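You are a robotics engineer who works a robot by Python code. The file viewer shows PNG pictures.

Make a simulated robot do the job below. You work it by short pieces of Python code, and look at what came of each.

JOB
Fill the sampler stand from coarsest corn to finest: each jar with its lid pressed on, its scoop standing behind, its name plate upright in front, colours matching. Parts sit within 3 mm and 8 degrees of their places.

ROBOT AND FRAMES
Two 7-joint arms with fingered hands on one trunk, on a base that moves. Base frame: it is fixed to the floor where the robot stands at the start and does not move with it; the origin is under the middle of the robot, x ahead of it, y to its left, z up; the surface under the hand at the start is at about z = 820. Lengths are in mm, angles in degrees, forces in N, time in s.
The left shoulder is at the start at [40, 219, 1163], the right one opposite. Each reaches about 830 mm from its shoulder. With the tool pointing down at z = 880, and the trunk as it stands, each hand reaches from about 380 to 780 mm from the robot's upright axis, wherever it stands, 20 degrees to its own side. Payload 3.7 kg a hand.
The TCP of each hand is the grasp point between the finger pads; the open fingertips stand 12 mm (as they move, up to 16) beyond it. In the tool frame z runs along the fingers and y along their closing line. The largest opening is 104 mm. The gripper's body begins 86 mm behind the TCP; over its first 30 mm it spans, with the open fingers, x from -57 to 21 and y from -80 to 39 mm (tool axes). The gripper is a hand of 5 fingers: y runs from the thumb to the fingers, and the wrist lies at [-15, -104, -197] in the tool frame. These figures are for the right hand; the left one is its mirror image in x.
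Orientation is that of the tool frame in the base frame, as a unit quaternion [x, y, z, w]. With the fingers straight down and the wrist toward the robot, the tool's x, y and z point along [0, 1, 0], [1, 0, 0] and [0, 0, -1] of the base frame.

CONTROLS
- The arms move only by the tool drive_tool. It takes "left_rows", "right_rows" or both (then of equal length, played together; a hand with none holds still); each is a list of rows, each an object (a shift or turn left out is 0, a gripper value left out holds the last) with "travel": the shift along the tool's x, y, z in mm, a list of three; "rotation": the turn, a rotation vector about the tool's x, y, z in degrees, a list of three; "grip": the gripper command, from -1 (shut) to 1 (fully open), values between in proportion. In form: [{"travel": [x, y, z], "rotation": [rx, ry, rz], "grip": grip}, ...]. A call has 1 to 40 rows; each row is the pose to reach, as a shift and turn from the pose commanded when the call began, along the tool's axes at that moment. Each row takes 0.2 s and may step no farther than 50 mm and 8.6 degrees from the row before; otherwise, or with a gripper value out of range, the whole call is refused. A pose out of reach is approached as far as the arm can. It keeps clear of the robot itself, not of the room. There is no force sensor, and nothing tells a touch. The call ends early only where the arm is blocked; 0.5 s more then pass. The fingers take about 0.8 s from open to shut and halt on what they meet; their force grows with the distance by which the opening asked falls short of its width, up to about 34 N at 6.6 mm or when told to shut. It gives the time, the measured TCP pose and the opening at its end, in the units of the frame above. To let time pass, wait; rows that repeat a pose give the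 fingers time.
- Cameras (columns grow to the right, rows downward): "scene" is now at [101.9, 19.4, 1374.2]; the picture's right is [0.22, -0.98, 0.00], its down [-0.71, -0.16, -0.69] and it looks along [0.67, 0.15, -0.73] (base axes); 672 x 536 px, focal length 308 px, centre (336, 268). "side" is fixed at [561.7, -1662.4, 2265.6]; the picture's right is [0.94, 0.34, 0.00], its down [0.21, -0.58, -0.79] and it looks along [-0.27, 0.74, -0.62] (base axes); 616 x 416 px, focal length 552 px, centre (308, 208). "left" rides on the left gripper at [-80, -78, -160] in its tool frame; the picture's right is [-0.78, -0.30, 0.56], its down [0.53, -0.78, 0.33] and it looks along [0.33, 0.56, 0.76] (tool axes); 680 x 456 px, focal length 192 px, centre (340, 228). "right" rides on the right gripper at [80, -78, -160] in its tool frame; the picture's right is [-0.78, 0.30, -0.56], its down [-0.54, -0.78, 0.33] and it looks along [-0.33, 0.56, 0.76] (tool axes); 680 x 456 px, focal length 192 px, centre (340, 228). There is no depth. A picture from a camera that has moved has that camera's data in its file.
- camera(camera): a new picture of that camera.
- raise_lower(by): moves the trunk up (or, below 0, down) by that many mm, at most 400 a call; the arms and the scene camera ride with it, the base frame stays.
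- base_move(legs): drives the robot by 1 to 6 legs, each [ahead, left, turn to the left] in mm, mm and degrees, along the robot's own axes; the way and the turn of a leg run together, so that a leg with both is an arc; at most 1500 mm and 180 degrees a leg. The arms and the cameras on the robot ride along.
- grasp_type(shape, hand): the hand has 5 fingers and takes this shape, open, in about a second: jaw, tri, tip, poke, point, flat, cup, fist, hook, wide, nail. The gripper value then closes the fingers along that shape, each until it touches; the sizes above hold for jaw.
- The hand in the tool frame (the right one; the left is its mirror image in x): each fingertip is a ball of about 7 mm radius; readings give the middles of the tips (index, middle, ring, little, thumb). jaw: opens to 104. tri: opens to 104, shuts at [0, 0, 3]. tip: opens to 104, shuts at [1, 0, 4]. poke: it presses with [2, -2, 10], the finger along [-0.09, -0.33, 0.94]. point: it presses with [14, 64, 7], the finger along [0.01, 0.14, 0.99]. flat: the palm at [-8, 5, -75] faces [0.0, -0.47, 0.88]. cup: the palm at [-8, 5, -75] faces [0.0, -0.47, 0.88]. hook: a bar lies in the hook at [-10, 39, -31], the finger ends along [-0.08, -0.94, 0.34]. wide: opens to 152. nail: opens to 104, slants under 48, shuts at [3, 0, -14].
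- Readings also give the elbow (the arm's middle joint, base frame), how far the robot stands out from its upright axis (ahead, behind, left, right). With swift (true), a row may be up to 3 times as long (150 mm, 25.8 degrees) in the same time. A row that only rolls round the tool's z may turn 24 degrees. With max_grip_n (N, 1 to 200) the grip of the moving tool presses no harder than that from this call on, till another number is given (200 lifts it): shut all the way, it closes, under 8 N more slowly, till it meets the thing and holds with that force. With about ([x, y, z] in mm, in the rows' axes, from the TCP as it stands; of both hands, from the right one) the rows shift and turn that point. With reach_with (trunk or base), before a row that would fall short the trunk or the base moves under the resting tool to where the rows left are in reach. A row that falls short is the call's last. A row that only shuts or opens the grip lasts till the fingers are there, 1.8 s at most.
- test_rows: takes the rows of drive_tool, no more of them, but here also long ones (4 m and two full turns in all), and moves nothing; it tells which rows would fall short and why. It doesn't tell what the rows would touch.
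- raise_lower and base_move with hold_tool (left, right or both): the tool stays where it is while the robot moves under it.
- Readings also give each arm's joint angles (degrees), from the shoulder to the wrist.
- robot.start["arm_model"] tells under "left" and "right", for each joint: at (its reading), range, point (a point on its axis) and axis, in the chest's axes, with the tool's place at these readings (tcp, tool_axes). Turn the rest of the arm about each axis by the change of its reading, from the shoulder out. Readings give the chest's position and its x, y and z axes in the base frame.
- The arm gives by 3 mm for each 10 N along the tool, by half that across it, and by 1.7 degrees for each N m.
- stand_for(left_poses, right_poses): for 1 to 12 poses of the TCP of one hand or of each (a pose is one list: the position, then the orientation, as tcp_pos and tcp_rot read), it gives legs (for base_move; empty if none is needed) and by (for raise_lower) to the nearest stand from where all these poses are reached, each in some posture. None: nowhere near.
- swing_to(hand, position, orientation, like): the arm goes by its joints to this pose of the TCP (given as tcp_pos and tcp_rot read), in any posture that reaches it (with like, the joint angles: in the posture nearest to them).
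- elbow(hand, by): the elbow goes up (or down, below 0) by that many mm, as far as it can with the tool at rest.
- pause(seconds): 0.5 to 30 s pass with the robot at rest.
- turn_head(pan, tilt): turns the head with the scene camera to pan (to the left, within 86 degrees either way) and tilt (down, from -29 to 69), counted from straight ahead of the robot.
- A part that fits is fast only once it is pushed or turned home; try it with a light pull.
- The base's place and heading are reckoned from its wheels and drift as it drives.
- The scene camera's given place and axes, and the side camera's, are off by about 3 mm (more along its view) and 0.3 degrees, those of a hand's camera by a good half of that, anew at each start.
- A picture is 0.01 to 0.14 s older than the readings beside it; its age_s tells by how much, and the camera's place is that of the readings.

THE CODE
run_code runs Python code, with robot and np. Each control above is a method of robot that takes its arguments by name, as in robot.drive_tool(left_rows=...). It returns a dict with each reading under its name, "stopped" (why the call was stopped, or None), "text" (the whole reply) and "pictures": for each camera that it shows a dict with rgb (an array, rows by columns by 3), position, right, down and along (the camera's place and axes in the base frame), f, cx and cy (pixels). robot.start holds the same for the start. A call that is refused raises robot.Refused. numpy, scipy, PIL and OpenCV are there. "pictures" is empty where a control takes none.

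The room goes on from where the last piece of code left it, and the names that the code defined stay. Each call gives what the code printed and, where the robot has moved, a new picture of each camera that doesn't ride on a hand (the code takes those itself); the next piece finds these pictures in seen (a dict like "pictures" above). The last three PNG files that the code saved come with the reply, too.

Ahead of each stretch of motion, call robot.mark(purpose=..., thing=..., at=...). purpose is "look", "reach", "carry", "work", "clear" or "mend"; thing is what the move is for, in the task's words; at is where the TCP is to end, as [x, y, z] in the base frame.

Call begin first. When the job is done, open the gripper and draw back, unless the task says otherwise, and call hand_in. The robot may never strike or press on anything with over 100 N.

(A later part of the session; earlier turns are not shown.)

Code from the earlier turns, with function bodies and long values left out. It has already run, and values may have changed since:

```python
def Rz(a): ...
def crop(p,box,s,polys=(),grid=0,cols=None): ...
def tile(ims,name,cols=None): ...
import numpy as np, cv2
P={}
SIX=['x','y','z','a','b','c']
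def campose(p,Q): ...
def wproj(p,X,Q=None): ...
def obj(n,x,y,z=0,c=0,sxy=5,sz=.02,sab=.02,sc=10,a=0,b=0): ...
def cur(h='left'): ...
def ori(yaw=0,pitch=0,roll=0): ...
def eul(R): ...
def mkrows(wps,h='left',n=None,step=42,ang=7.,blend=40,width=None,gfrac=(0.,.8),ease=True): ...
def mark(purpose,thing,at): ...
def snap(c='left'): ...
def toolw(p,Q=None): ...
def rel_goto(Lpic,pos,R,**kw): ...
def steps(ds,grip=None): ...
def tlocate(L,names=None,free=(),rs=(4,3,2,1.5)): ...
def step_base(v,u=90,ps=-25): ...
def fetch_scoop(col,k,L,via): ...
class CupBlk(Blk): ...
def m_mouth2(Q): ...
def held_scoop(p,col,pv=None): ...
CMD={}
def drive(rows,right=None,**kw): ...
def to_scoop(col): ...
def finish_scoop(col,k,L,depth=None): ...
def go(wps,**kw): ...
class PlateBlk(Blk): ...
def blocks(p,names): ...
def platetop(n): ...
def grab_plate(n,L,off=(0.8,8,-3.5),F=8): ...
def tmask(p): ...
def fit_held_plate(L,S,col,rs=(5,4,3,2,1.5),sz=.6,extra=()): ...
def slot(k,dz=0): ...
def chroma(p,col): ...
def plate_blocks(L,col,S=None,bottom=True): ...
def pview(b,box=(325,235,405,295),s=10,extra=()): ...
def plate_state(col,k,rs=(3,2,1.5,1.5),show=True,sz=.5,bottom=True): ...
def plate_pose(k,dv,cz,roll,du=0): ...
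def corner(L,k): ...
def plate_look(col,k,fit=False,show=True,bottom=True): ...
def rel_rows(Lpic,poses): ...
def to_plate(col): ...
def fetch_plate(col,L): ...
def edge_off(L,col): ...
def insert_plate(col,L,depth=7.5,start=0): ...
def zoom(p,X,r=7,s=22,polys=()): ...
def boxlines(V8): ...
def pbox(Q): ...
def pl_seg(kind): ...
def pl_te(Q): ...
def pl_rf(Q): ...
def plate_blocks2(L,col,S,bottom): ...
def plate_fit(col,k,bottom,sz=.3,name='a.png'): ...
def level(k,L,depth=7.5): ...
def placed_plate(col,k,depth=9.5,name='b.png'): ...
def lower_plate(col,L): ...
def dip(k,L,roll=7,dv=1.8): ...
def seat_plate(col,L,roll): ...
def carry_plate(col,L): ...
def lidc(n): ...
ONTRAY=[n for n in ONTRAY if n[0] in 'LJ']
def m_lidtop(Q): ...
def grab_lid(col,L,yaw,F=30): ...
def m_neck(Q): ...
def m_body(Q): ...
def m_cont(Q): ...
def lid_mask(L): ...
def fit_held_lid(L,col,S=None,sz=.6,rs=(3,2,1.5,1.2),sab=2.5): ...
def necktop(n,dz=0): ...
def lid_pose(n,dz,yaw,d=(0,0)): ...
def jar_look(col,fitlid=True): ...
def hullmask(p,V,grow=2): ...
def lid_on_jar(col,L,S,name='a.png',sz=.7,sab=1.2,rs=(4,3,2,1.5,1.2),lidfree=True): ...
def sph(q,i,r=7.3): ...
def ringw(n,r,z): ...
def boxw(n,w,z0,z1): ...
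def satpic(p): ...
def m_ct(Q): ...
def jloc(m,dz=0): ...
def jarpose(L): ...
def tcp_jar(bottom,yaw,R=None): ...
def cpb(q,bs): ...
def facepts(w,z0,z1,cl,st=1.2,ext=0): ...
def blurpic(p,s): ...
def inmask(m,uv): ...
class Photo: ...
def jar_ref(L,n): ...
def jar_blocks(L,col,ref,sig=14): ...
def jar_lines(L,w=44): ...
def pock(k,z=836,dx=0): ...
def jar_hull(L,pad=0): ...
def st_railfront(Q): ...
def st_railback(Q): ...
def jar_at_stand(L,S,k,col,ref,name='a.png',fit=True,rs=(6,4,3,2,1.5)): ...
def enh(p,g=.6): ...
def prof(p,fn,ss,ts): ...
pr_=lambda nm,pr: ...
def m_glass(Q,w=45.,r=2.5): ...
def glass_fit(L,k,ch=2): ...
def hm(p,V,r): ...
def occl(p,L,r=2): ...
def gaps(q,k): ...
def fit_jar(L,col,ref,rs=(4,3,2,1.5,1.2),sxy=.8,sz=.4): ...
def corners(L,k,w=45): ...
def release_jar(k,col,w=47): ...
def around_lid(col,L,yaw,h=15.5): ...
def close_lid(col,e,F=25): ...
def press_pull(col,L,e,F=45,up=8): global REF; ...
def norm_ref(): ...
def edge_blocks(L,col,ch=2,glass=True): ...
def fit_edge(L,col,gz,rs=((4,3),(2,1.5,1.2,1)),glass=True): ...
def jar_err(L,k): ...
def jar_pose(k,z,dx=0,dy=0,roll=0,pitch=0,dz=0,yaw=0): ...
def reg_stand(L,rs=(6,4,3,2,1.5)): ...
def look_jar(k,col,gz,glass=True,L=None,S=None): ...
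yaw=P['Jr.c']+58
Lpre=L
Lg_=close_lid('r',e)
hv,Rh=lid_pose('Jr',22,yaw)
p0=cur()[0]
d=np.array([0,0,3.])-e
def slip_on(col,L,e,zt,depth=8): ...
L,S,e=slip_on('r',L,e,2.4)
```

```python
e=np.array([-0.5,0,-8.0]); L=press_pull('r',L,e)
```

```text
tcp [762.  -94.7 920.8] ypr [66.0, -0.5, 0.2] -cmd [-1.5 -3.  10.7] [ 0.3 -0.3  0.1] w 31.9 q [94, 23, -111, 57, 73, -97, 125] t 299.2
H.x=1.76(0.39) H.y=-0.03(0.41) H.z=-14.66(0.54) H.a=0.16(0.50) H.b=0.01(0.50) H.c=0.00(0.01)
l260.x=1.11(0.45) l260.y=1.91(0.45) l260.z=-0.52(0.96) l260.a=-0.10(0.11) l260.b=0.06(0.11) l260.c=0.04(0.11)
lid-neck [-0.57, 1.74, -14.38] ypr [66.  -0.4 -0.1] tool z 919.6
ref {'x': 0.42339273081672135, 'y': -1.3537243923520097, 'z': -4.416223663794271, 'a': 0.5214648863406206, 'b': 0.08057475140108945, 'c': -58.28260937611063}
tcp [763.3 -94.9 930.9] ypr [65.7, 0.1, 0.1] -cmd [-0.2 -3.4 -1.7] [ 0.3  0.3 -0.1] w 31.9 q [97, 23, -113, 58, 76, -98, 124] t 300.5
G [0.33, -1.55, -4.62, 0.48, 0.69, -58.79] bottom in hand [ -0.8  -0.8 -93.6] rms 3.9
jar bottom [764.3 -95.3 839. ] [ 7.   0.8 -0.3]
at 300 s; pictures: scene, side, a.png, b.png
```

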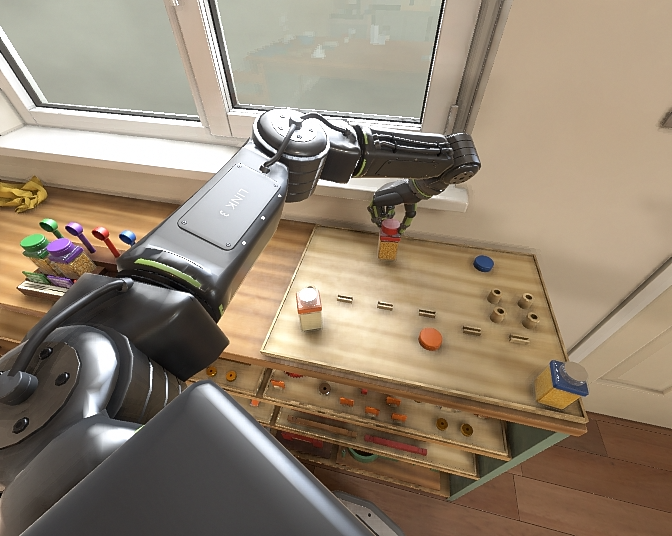

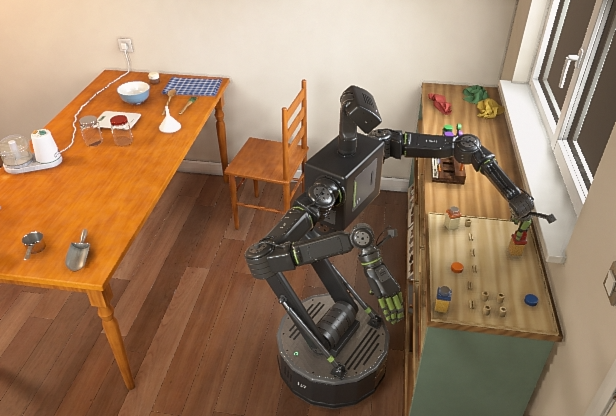

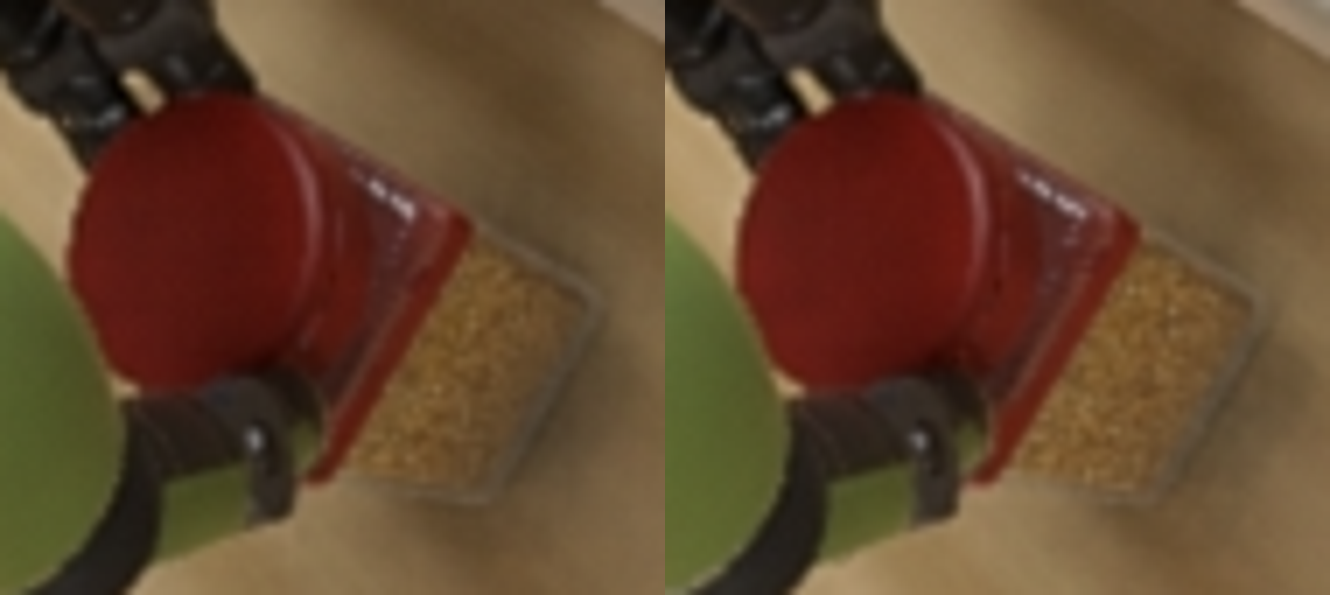

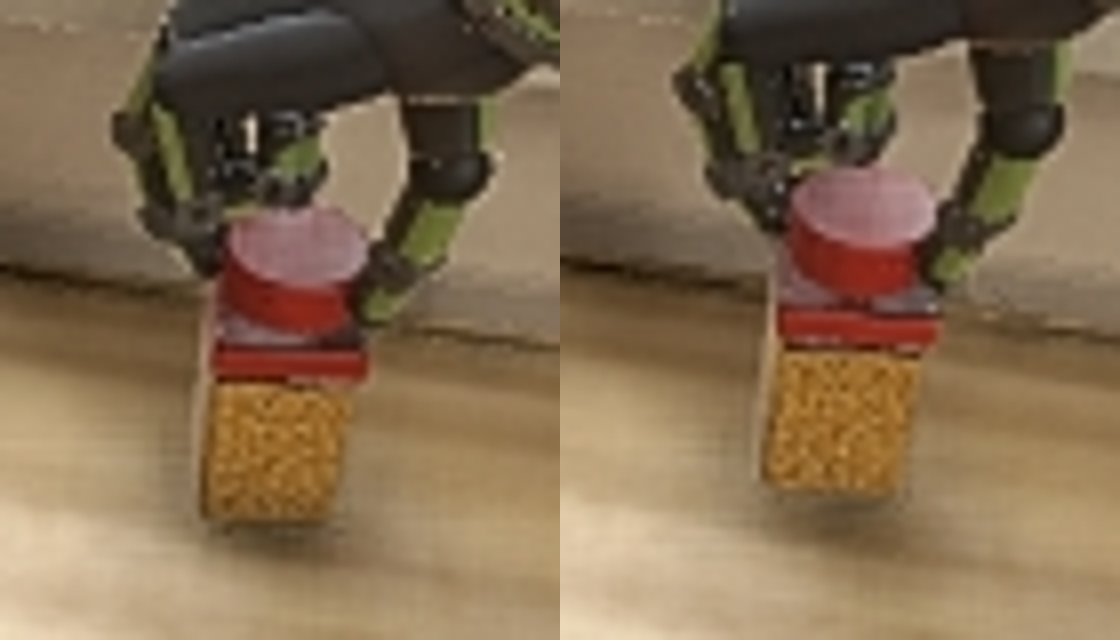

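```python
GZ=-7.3; ONTRAY.remove('Jr')
for k,v in zip(SIX,(1.9,-0.5,GZ,1.0,2.0,-58.2)): P['G.'+k]=v
hov,Rp=jar_pose(3,882,-7,-2,roll=2.5); print(hov,eul(Rp))
mark('carry','red jar',jar_pose(3,836)[0])
p0=cur()[0]
wps=[(p0+[-12,2,32],None),([670,30,1022],ori(60)),([605,200,1022],ori(58)),([524,330,1005],Rp),([524,460,992],None),(hov,None)]
rows=mkrows(wps,step=42,blend=50); print(len(rows)); t=robot.test_rows(left_rows=rows)['text']; print(t[:300])
if t.startswith('every'):
    drive(rows); L,e=look_jar(3,'r',GZ)
```

```text
[530.2 519.9 978.1] [59.7 -0.4  3. ]
21
every row is in reach
left fingertips at the last pose, as now bent (base frame): [[428.0, 634.0, 974.0], [411.0, 640.0, 975.0], [387.0, 615.0, 1043.0], [375.0, 617.0, 1048.0], [404.0, 591.0, 973.0]]
tcp [529.1 519.6 978.1] ypr [59.7, -0.5, 3.0] -cmd [ 0.1 -3.3  2.5] [ 0.2  0.1 -0.1] w 31.5 q [103, 128, -92, 99, 50, -77, 57] t 305.8
G [2.57, -2.17, -7.3, 1.21, 1.79, -56.72] sd [0.16, 0.22, 0.03, 0.23, 0.17, 0.37] bottom [ -0.2  -0.3 -96.2] n [41, 21, 36] rms [0.43, 0.4, 0.26]
l264.x=0.31(0.44) l264.y=-0.50(0.43) l264.z=-0.56(0.32) l264.a=0.02(0.08) l264.b=0.04(0.09) l264.c=0.10(0.07)
foot [-6.31, -3.48, 31.61] ypr [1.4, -0.0, 2.8] FL,FR,BR,BL [[-29.9, 18.9, 32.7], [-28.7, -27.0, 30.4], [17.3, -25.9, 30.5], [16.1, 20.1, 32.8]] tool [529.1 518.2 977.8]
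at 306 s; pictures: scene, side, a.png
```

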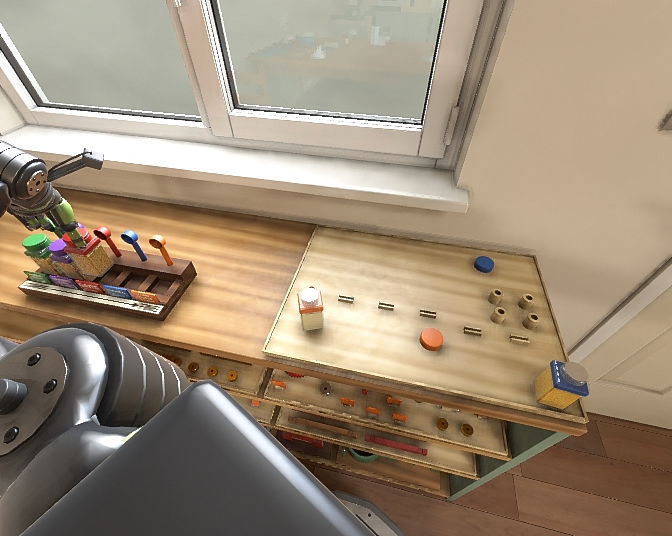

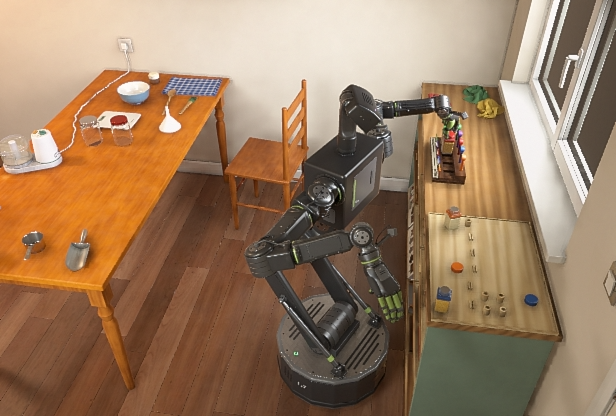

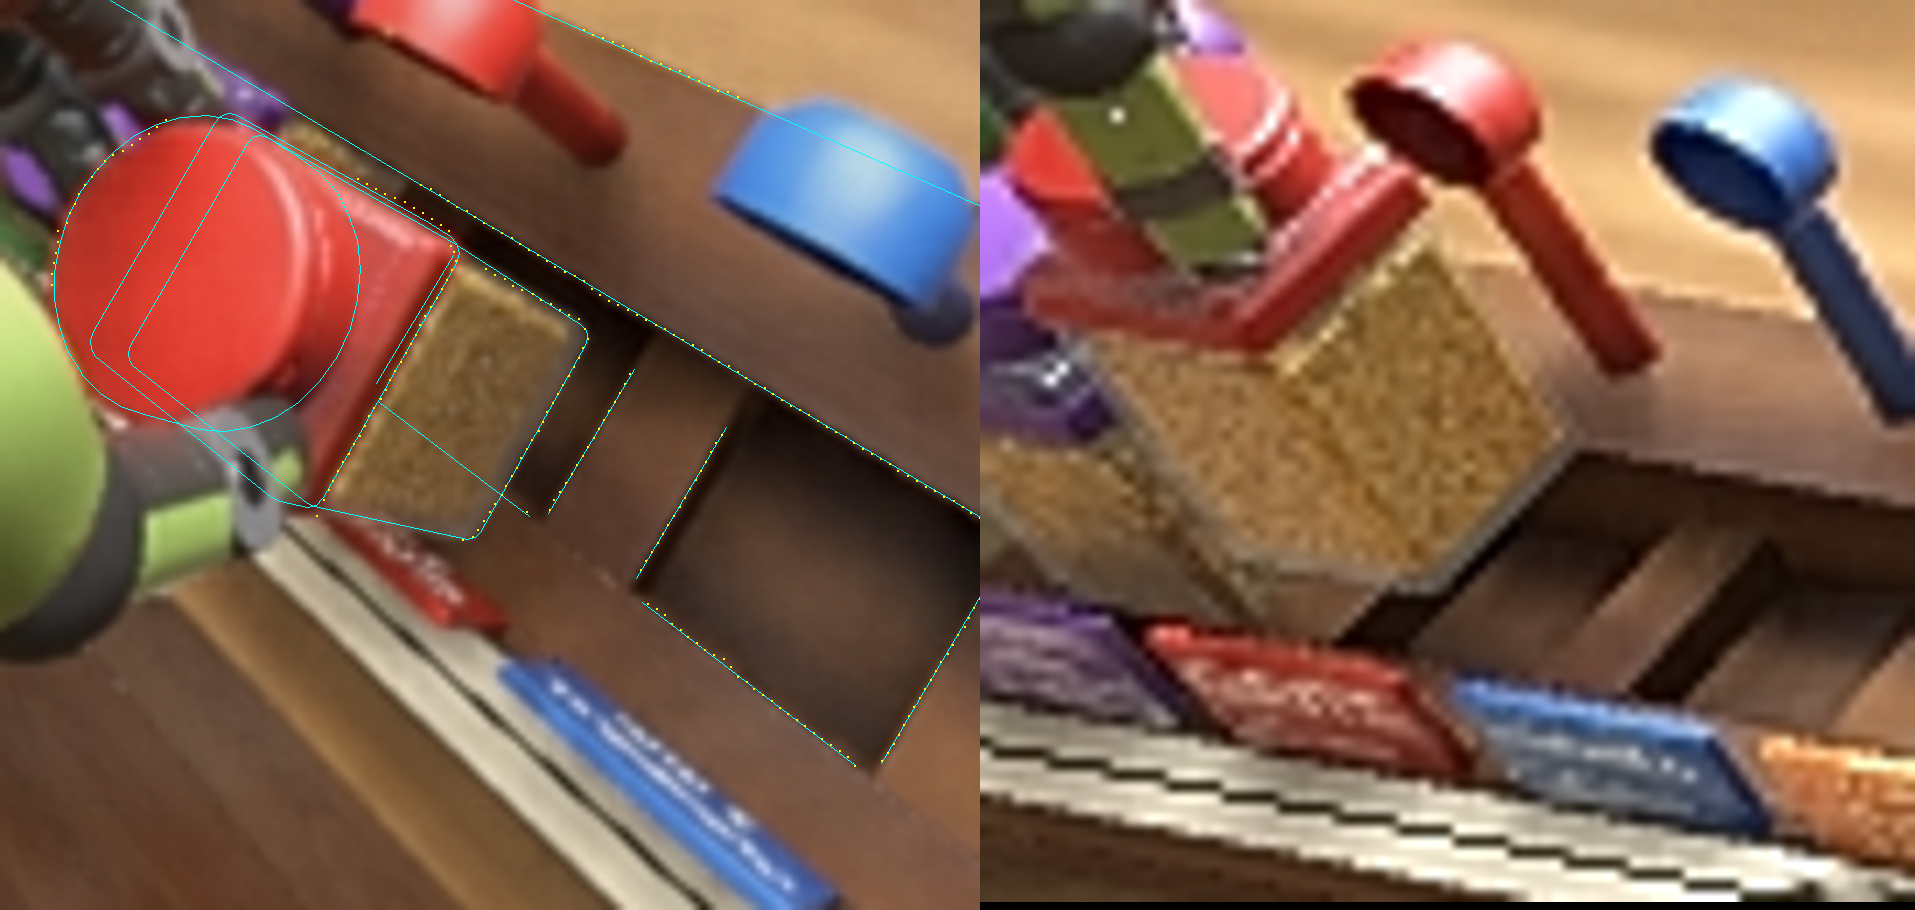

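```python
def to_mouth(k,L):
    drive(rel_rows(L,[jar_pose(k,876,-4.5,0,roll=3.5,pitch=-.7),jar_pose(k,866,-3.5,1.5,roll=4.5,pitch=-.7),jar_pose(k,857,-1.5,1.5,roll=4.5,pitch=-.7),jar_pose(k,854.5,-0.5,1.5,roll=4.5,pitch=-.7)]))
to_mouth(3,L)
L,e=look_jar(3,'r',GZ)
```

```text
tcp [533.5 521.7 949.7] ypr [58.3, -1.4, 4.4] -cmd [-0.1 -3.4  1.5] [-0. -0. -0.] w 31.5 q [103, 128, -97, 99, 47, -72, 59] t 307.0
G [2.47, -2.13, -7.3, 1.55, 2.06, -56.42] sd [0.15, 0.21, 0.03, 0.22, 0.16, 0.37] bottom [ -0.7   0.3 -96.2] n [42, 21, 47] rms [0.44, 0.37, 0.41]
l266.x=0.80(0.39) l266.y=0.32(0.37) l266.z=-0.80(0.30) l266.a=0.01(0.07) l266.b=0.03(0.09) l266.c=0.07(0.07)
foot [-1.16, 0.55, 3.73] ypr [0.5, -0.4, 4.1] FL,FR,BR,BL [[-24.4, 23.3, 5.2], [-24.0, -22.6, 1.9], [22.0, -22.2, 2.3], [21.6, 23.7, 5.5]] tool [533.7 520.3 949.8]
at 307 s; pictures: scene, side, a.png
```

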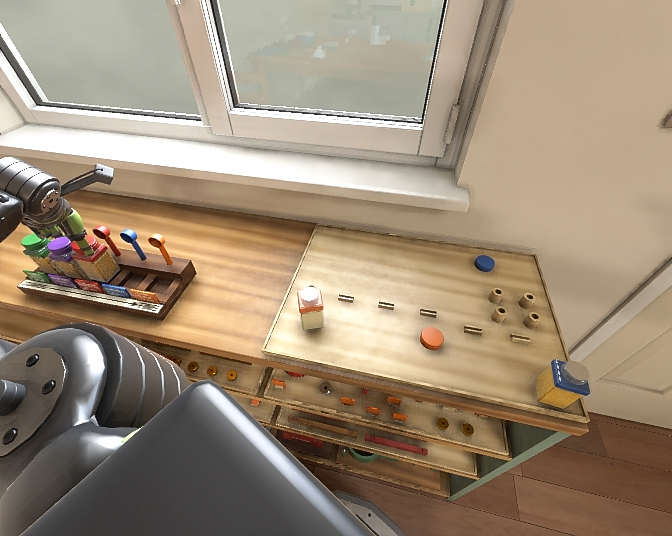

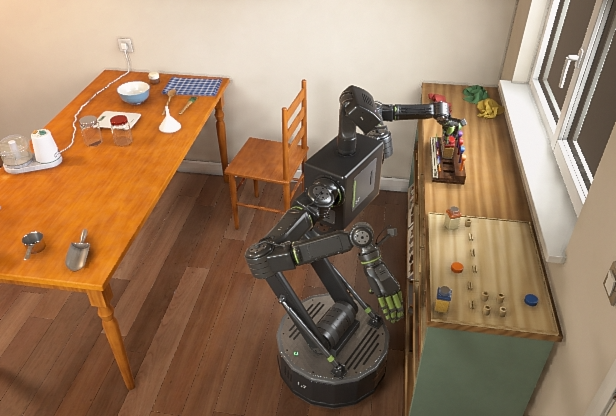

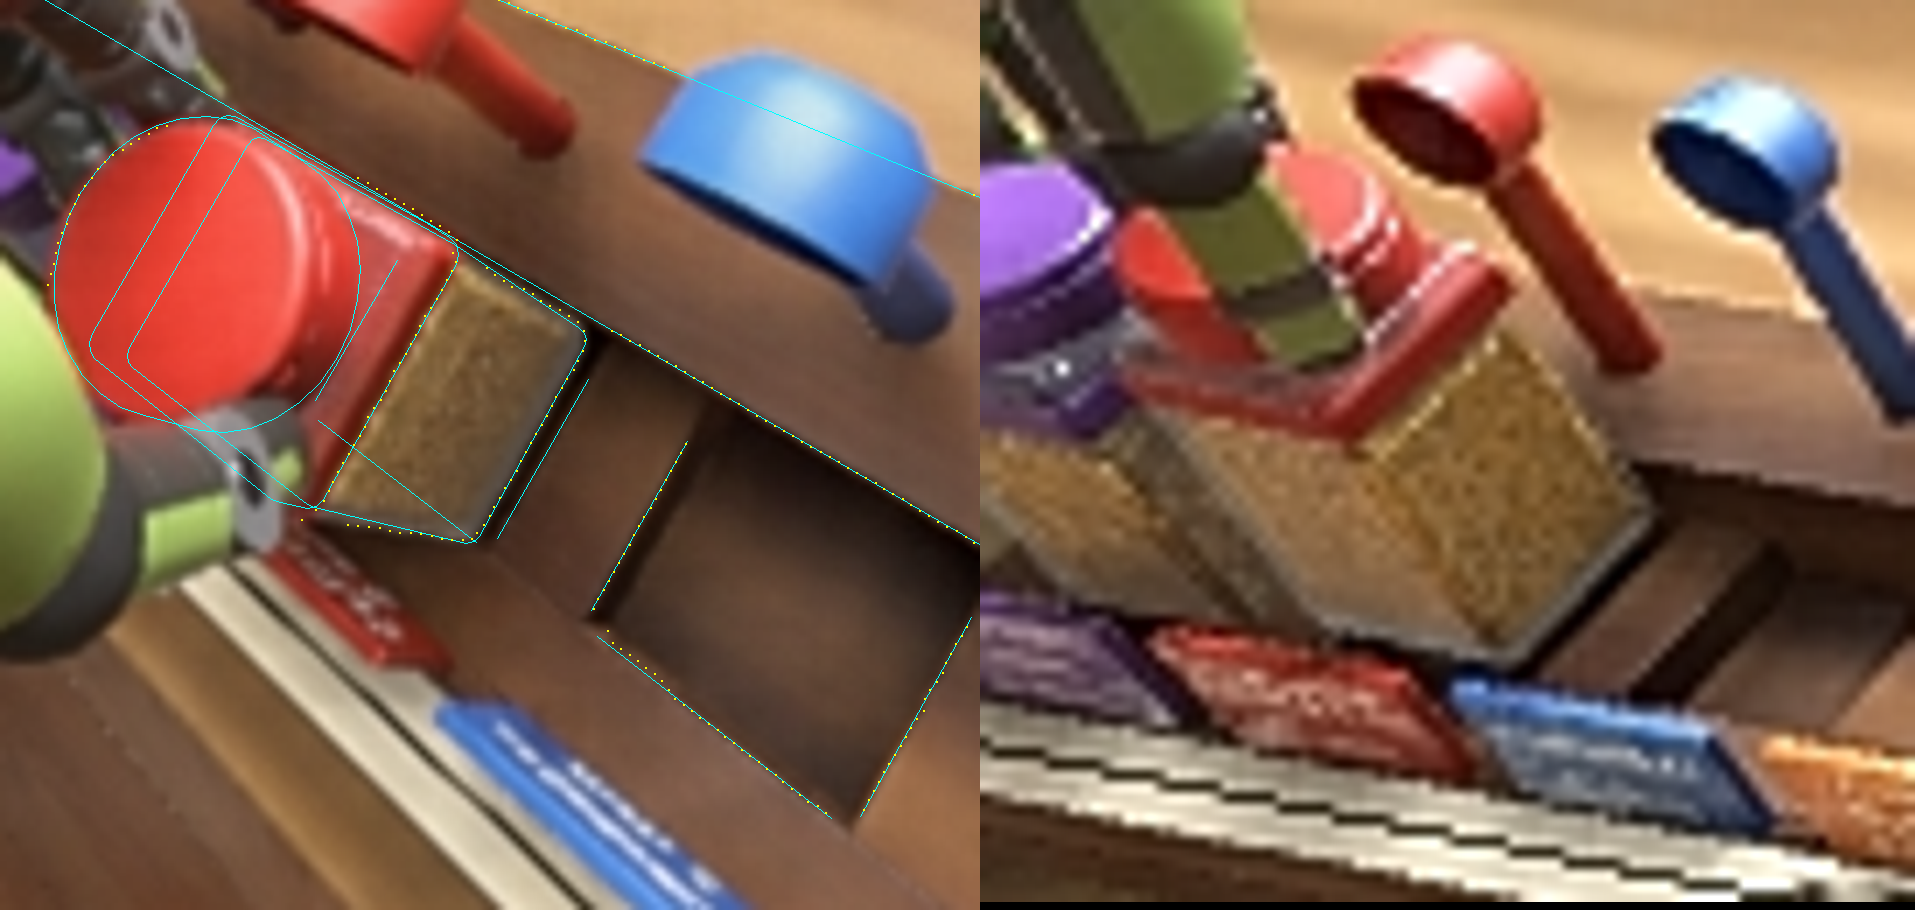

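```python
def dip(k,L,z0,dx=1.0,yaw=0.):
    kw=dict(roll=4.5,pitch=-.7,yaw=yaw)
    drive(rel_rows(L,[jar_pose(k,z0,dx,1.7,**kw),jar_pose(k,852,dx,1.7,**kw),jar_pose(k,849.5,dx,1.7,**kw)]))
dip(3,L,853.8)
L,e=look_jar(3,'r',GZ)
```

```text
tcp [534.6 521.3 944.7] ypr [57.9, -1.6, 4.7] -cmd [-0.6 -4.3  0.9] [-0.1  0.  -0. ] w 31.5 q [104, 128, -98, 99, 46, -71, 59] t 307.9
G [2.55, -1.96, -7.3, 1.79, 2.19, -57.06] sd [0.15, 0.21, 0.03, 0.22, 0.16, 0.37] bottom [ -0.8   0.8 -96.2] n [40, 22, 47] rms [0.33, 0.41, 0.43]
l268.x=-0.13(0.38) l268.y=1.19(0.35) l268.z=-1.35(0.29) l268.a=-0.01(0.07) l268.b=-0.00(0.09) l268.c=0.09(0.07)
foot [0.24, 1.69, -0.59] ypr [-0.7, -0.5, 4.5] FL,FR,BR,BL [[-22.5, 24.9, 1.1], [-23.0, -21.0, -2.6], [23.0, -21.5, -2.2], [23.5, 24.3, 1.4]] tool [534.9 520.6 945.4]
at 308 s; pictures: scene, side, a.png
```

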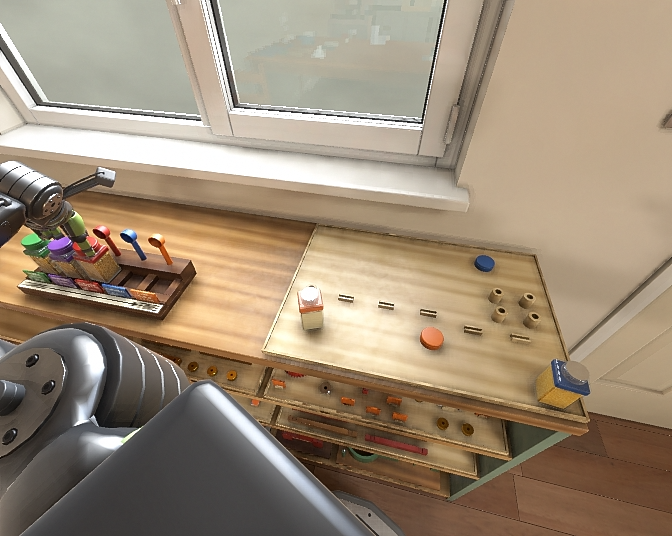

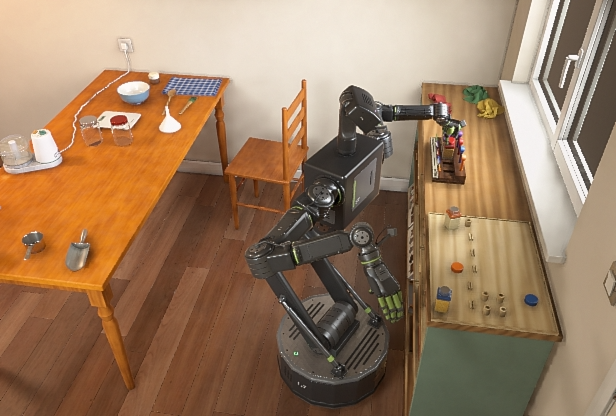

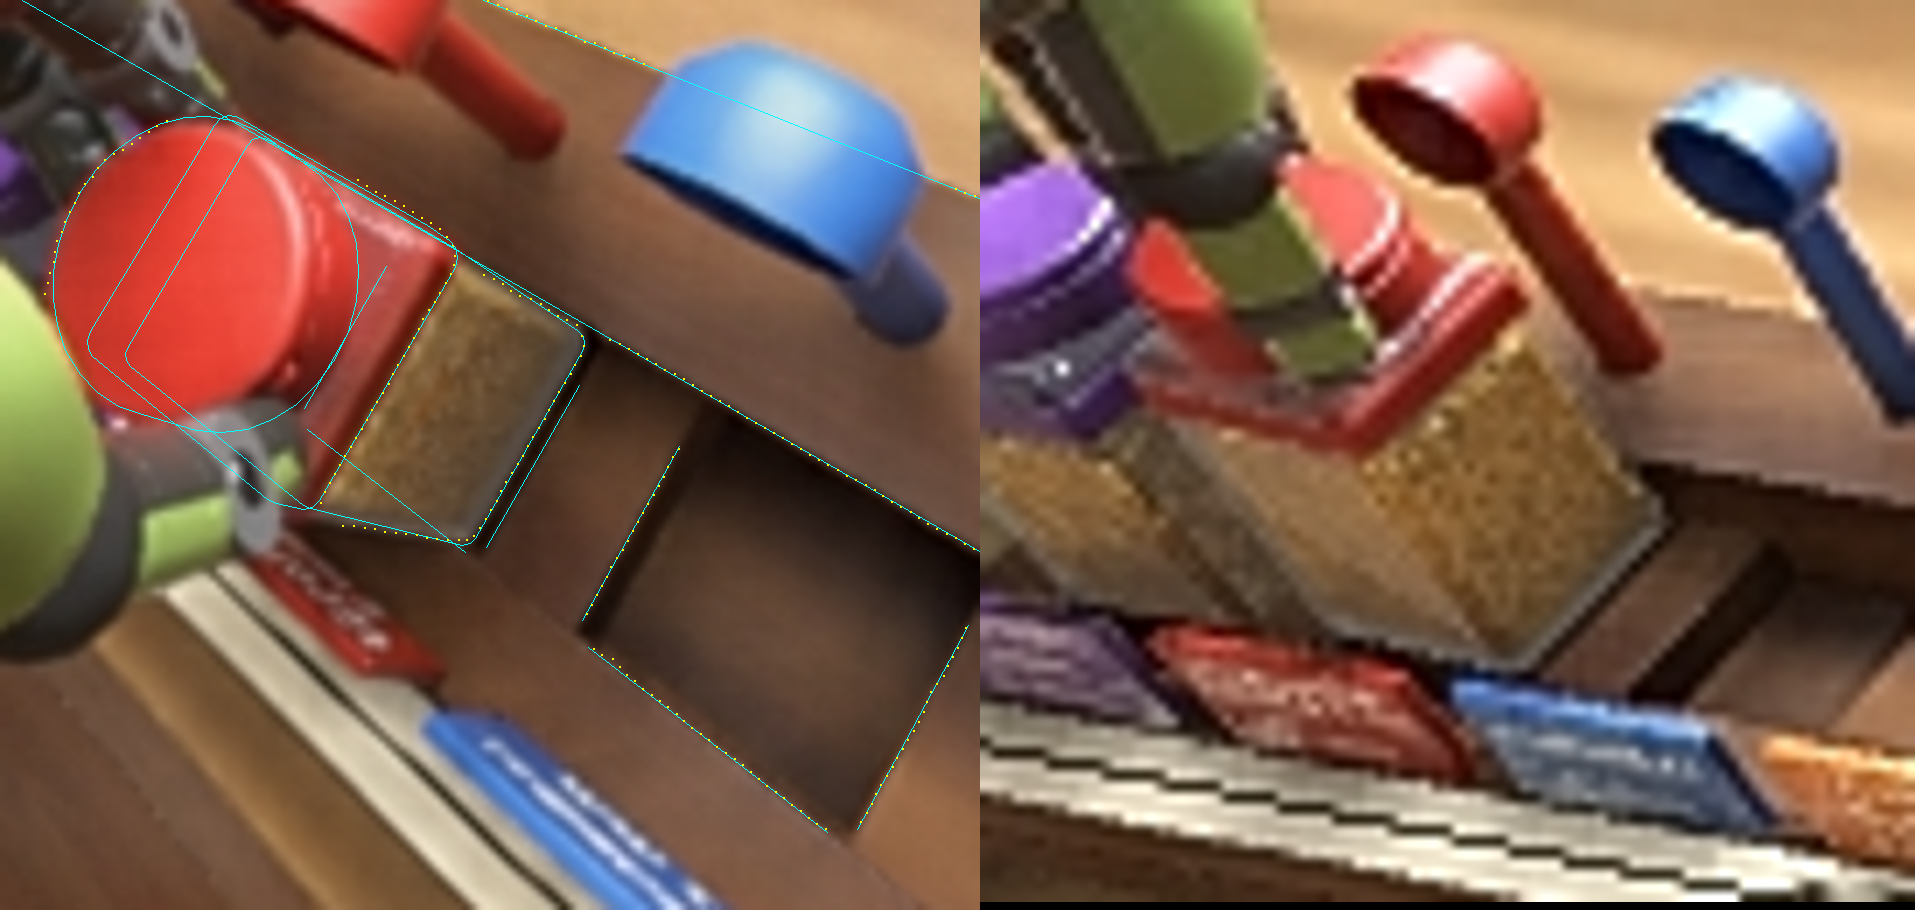

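```python
def seat(k,col,L):
    G0={j:P['G.'+j] for j in SIX}; z0=cur()[0][2]-CMD['p'][2]
    drive(rel_rows(L,[jar_pose(k,849.6,0.4,-1.1,roll=4,pitch=-.5),jar_pose(k,848.5,0.4,-1.3,roll=3.5,pitch=-.4),jar_pose(k,845,0.2,-0.9,roll=2.3,pitch=-.3)]))
    L,e=look_jar(k,col,GZ)
    if e[2]>-3.2: print('NOT IN'); return L,e
    for j in SIX: P['G.'+j]=.7*G0[j]+.3*P['G.'+j]
    drive(rel_rows(L,[jar_pose(k,842.5,0,0,roll=1,dz=.6),jar_pose(k,838.5,0,0,dz=.6),jar_pose(k,835.3,0,0,dz=.6)]))
    return look_jar(k,col,GZ,glass=False)
L,e=seat(3,'r',L)
```

```text
tcp [534.9 523.8 940.6] ypr [58.7, -1.3, 2.7] -cmd [-0.6 -2.9  1.1] [0.1 0.2 0.1] w 31.5 q [104, 128, -98, 97, 48, -71, 59] t 309.0
G [2.46, -2.02, -7.3, 2.14, 1.82, -57.06] sd [0.15, 0.21, 0.03, 0.22, 0.16, 0.37] bottom [ -0.4   1.3 -96.2] n [40, 21, 45] rms [0.29, 0.42, 0.4]
l270.x=0.93(0.38) l270.y=0.36(0.35) l270.z=-0.99(0.29) l270.a=0.03(0.07) l270.b=0.06(0.09) l270.c=0.07(0.07)
foot [0.09, 0.93, -4.34] ypr [0.1, -0.0, 3.0] FL,FR,BR,BL [[-22.9, 23.9, -3.2], [-22.9, -22.1, -5.6], [23.1, -22.0, -5.5], [23.1, 23.9, -3.1]] tool [535.5 522.5 941.8]
tcp [536.5 527.9 931.5] ypr [58.8, -1.4, 0.1] -cmd [ 1.  -2.7  1.7] [0.1 0.  0.2] w 31.2 q [104, 127, -99, 94, 51, -69, 57] t 310.1
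G [2.14, -0.66, -7.3, -2.15, -0.45, -60.52] sd [0.37, 0.55, 0.03, 2.25, 1.86, 0.92] bottom [  2.8  -4.  -96.2] n [41, 22] rms [0.22, 0.31]
l272.x=0.27(0.37) l272.y=1.24(0.34) l272.z=-1.16(0.29) l272.a=0.01(0.07) l272.b=0.05(0.09) l272.c=0.11(0.07)
foot [6.32, 0.69, -14.1] ypr [-3.4, -4.9, 0.0] FL,FR,BR,BL [[-15.2, 25.0, -15.9], [-17.9, -20.9, -16.2], [27.9, -23.6, -12.3], [30.5, 22.3, -12.0]] tool [535.5 526.8 932.1]
at 310 s; pictures: scene, side, a.png
```

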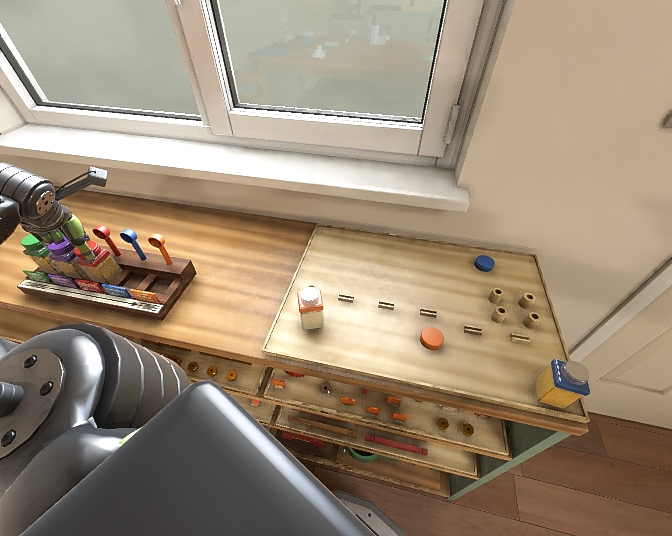

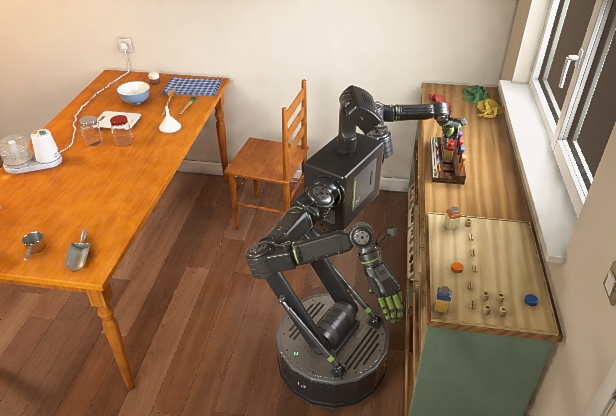

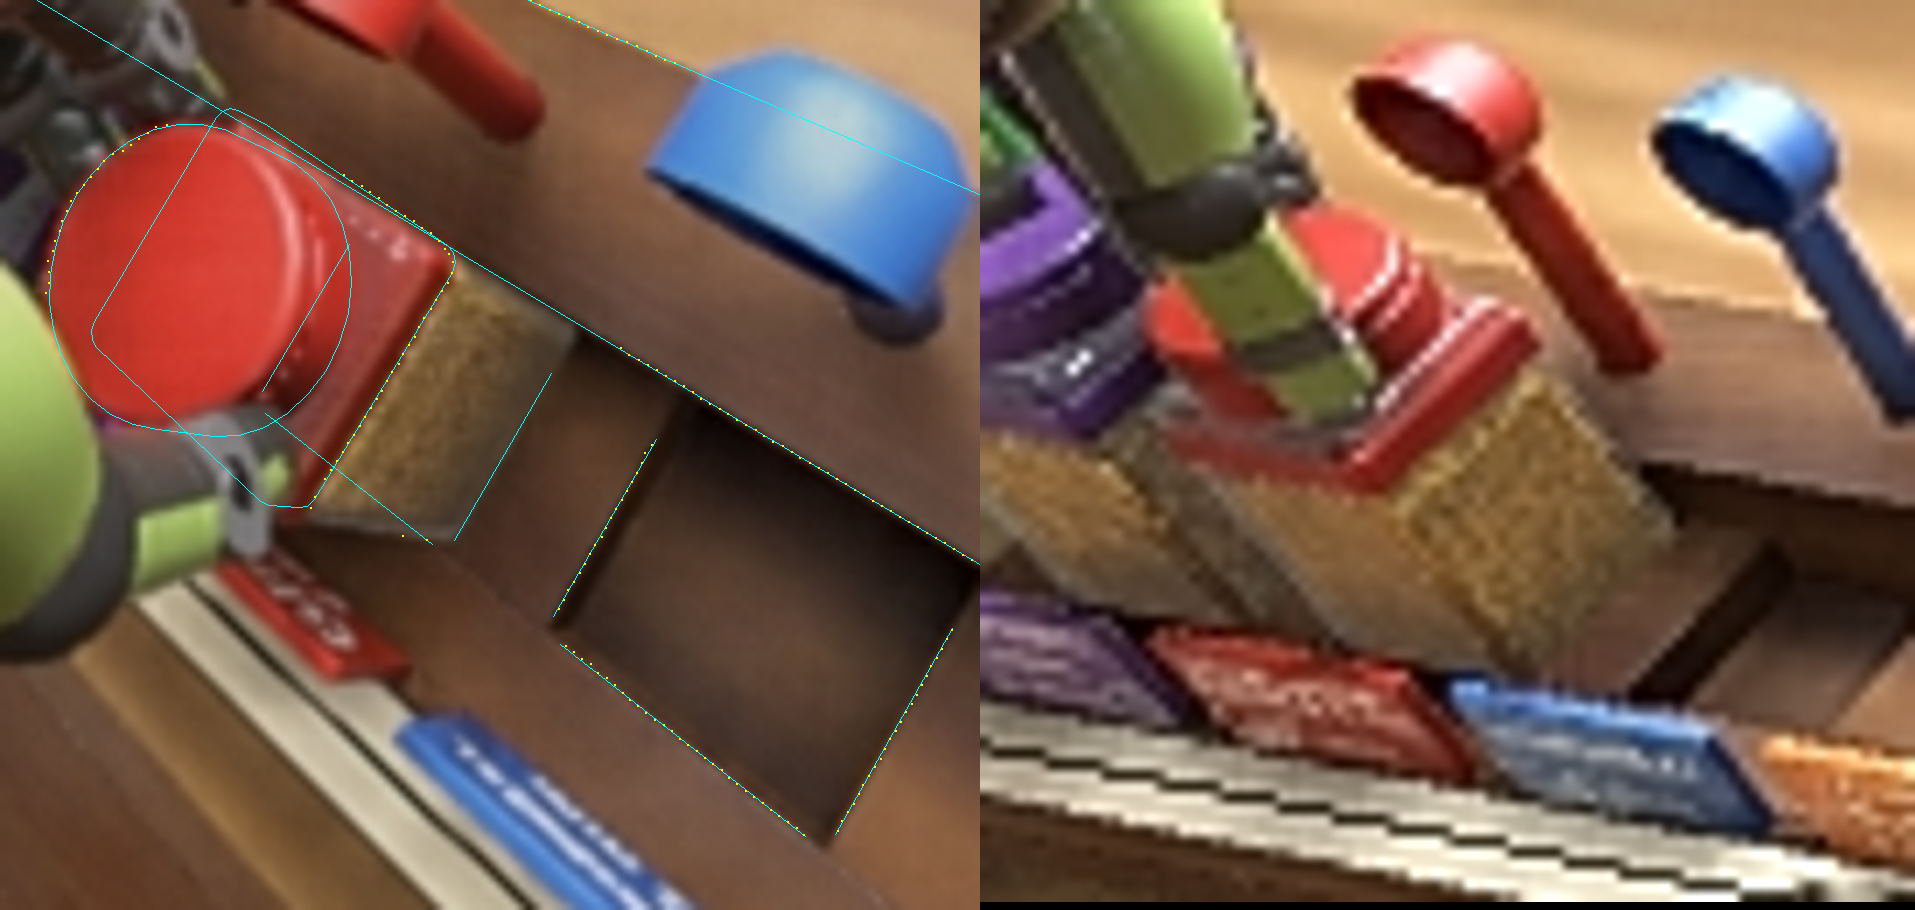

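```python
release_jar(3,'r')
Lrel=snap(); S=snap('scene')
c=wproj(S,pock(3,880)).astype(int)
tile([crop(Lrel,(300,200,480,375),5),crop(S,(10,c[1]-55,135,c[1]+40),9)],'a.png')
print(robot.start['arm_model']['left']['range'])
hv=lidc('Lb')+[0,0,50]
for yw in (-30,-20,-10):
    wps=[([528,420,1002],ori(55)),([570,280,1010],ori(45)),([660,60,1000],ori(22)),([760,-260,940],ori(yw)),(hv+[-3,6,25],ori(yw)),(hv,None),(hv+[0,0,-36],None)]
    rows=mkrows(wps,step=46,blend=50,width=60); print(yw,len(rows),robot.test_rows(left_rows=rows)['text'][:600])
```

```text
tcp [527.7 519.9 979.4] ypr [58.8, -1.4, 0.2] -cmd [-2.7 -2.9  1.6] [ 0.2 -0.   0.2] w 47.8 q [103, 128, -91, 98, 54, -77, 54] t 311.4
[[-66.0, 170.0], [-23.0, 147.0], [-147.0, 147.0], [2.0, 144.0], [-164.0, 164.0], [-115.0, 115.0], [-172.0, 172.0]]
-30 25 every row is in reach
left fingertips at the last pose, as now bent (base frame): [[866.0, -185.0, 836.0], [872.0, -168.0, 836.0], [841.0, -141.0, 898.0], [844.0, -129.0, 903.0], [810.0, -157.0, 837.0]]
-20 25 every row is in reach
left fingertips at the last pose, as now bent (base frame): [[869.0, -180.0, 836.0], [872.0, -163.0, 836.0], [837.0, -141.0, 898.0], [838.0, -129.0, 903.0], [808.0, -162.0, 837.0]]
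-10 25 left hand would fall short: row 24, 25 (row 24: the arm is stretched; short by 11.0 mm and 0.0 degrees; the last pose is in reach with the trunk moved by -50.0 mm; with reach_with the robot looks for a place from which the rows are in reach)
left fingertips at the last pose, as now bent (base frame): [[871.0, -175.0, 836.0], [871.0, -157.0, 836.0], [832.0, -142.0, 898.0], [831.0, -130.0, 903.0], [808.0, -168.0, 837.0]]
at 311 s; pictures: scene, side
```

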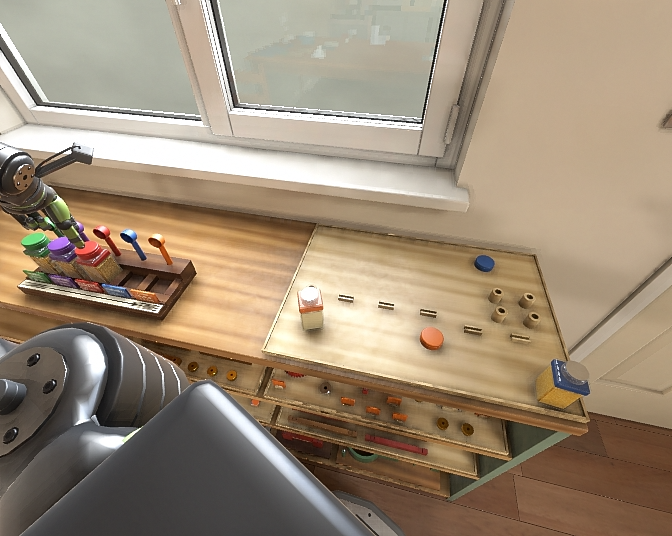

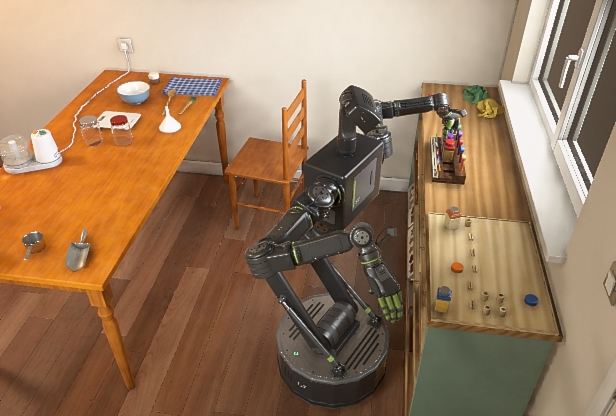

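```python
mark('reach','blue lid',lidc('Lb')+[0,0,15.5]); yw=-32
wps=[([528,420,1002],ori(55)),([570,280,1010],ori(45)),([650,60,1000],ori(22)),([712,-250,950],ori(-24)),(hv+[-14,6,28],ori(yw)),(hv,None)]
t=robot.test_rows(left_rows=mkrows(wps+[(hv+[0,0,-38],None)],step=46,blend=50,width=60))['text']; print(t[:100])
if t.startswith('every'):
    ok=go(wps,width=60,blend=50); L=snap(); tlocate(L,free=('Lb',)); tile([crop(L,(200,120,680,456),3)],'a.png')
```

```text
every row is in reach
left fingertips at the last pose, as now bent (base frame): [[866.0, -186.0, 8
tcp [ 785.2 -332.8  876. ] ypr [-32.3, 0.2, 0.1] -cmd [-1.8 -2.2 -1.5] [ 0.3  0.1 -0.1] w 58.8 q [81, 5, -89, 30, 70, -48, 25] t 317.4
l276.x=-0.23 l276.y=-0.02 l276.z=-0.22 l276.a=-0.00 l276.b=-0.01 l276.c=0.00
Lb.x=787.14 Lb.y=-332.43 Lb.z=-0.00 Lb.a=-0.00 Lb.b=0.00 Lb.c=-0.00
tool [ 784.9 -333.6  875. ] [-32.3   0.2   0.1]
at 317 s; pictures: scene, side, a.png
```

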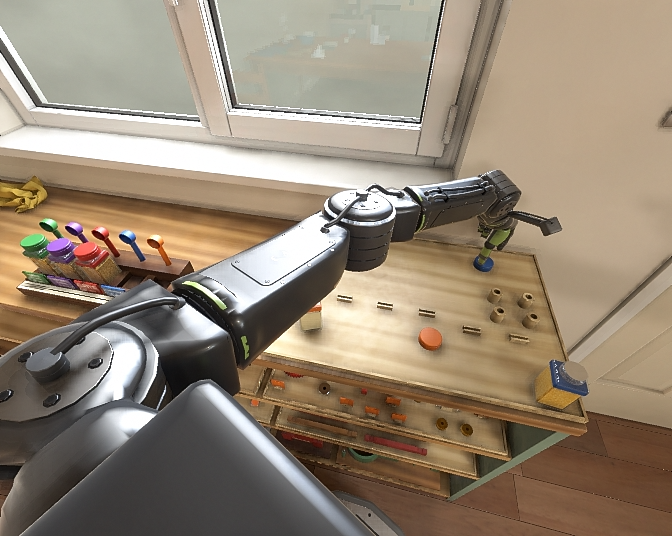

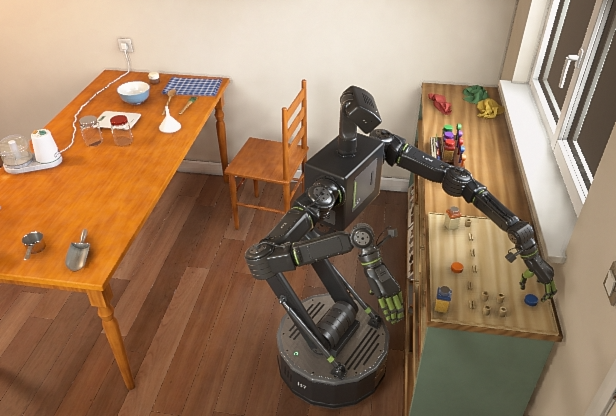

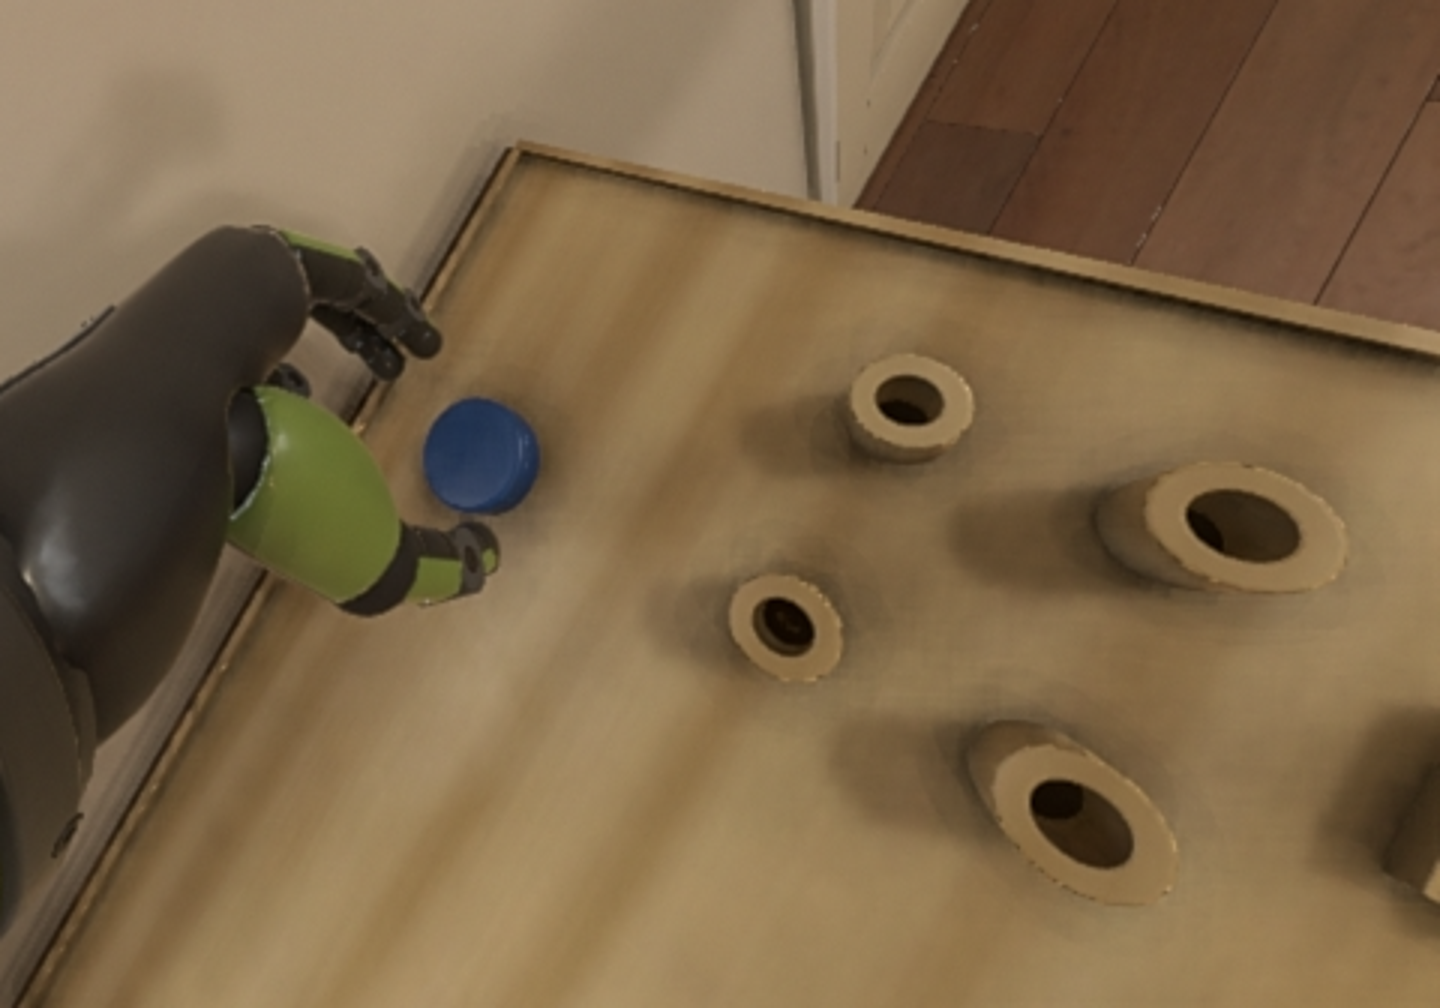

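```python
n='Lb'; tgt=lidc(n)+[0,0,15.3]+Rz(yw)@[-0.2,0.,0]
rows=rel_goto(L,tgt,ori(yw),n=4); t=robot.test_rows(left_rows=rows)['text']; print(t[:200])
if t.startswith('every'):
    drive(rows); L=snap(); tlocate(L); e=tgt-toolw(L)[0]; print('err',e.round(2),eul(toolw(L)[1]))
    tile([crop(L,(290,200,430,330),6)],'a.png')
    yaw=P['Jb.c']+58-90; obj('H',0.7,0,-14.8); hv,Rh=lid_pose('Jb',22,yaw); p0=cur()[0]
    wps=[(p0+[-10,0,50],None),([600,-385,965],ori(-36)),(hv+[14,3,8],Rh),(hv,None),(hv+[0,0,-45],None)]
    print(yaw,robot.test_rows(left_rows=mkrows(wps,step=46,blend=45))['text'])
```

```text
every row is in reach
left fingertips at the last pose, as now bent (base frame): [[873.0, -185.0, 839.0], [880.0, -170.0, 839.0], [844.0, -139.0, 899.0], [847.0, -128.0, 905.0], [806.0, -152.0, 840.0
tcp [ 788.8 -331.3  844.5] ypr [-32.2, 0.3, 0.0] -cmd [-0.4 -1.8  0.6] [ 0.3  0.4 -0.2] w 58.8 q [78, 0, -86, 20, 72, -44, 18] t 318.7
l277.x=0.30 l277.y=0.17 l277.z=-0.89 l277.a=-0.02 l277.b=0.02 l277.c=-0.00
tool [ 788.6 -332.1  843.1] [-32.3   0.2   0.1]
err [-1.6 -0.2 -1.6] [-32.3   0.2   0.1]
-38.75480001435443 every row is in reach
left fingertips at the last pose, as now bent (base frame): [[583.0, -332.0, 904.0], [592.0, -317.0, 904.0], [559.0, -283.0, 964.0], [564.0, -272.0, 970.0], [521.0, -291.0, 905.0]]
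at 319 s; pictures: scene, side, a.png
```

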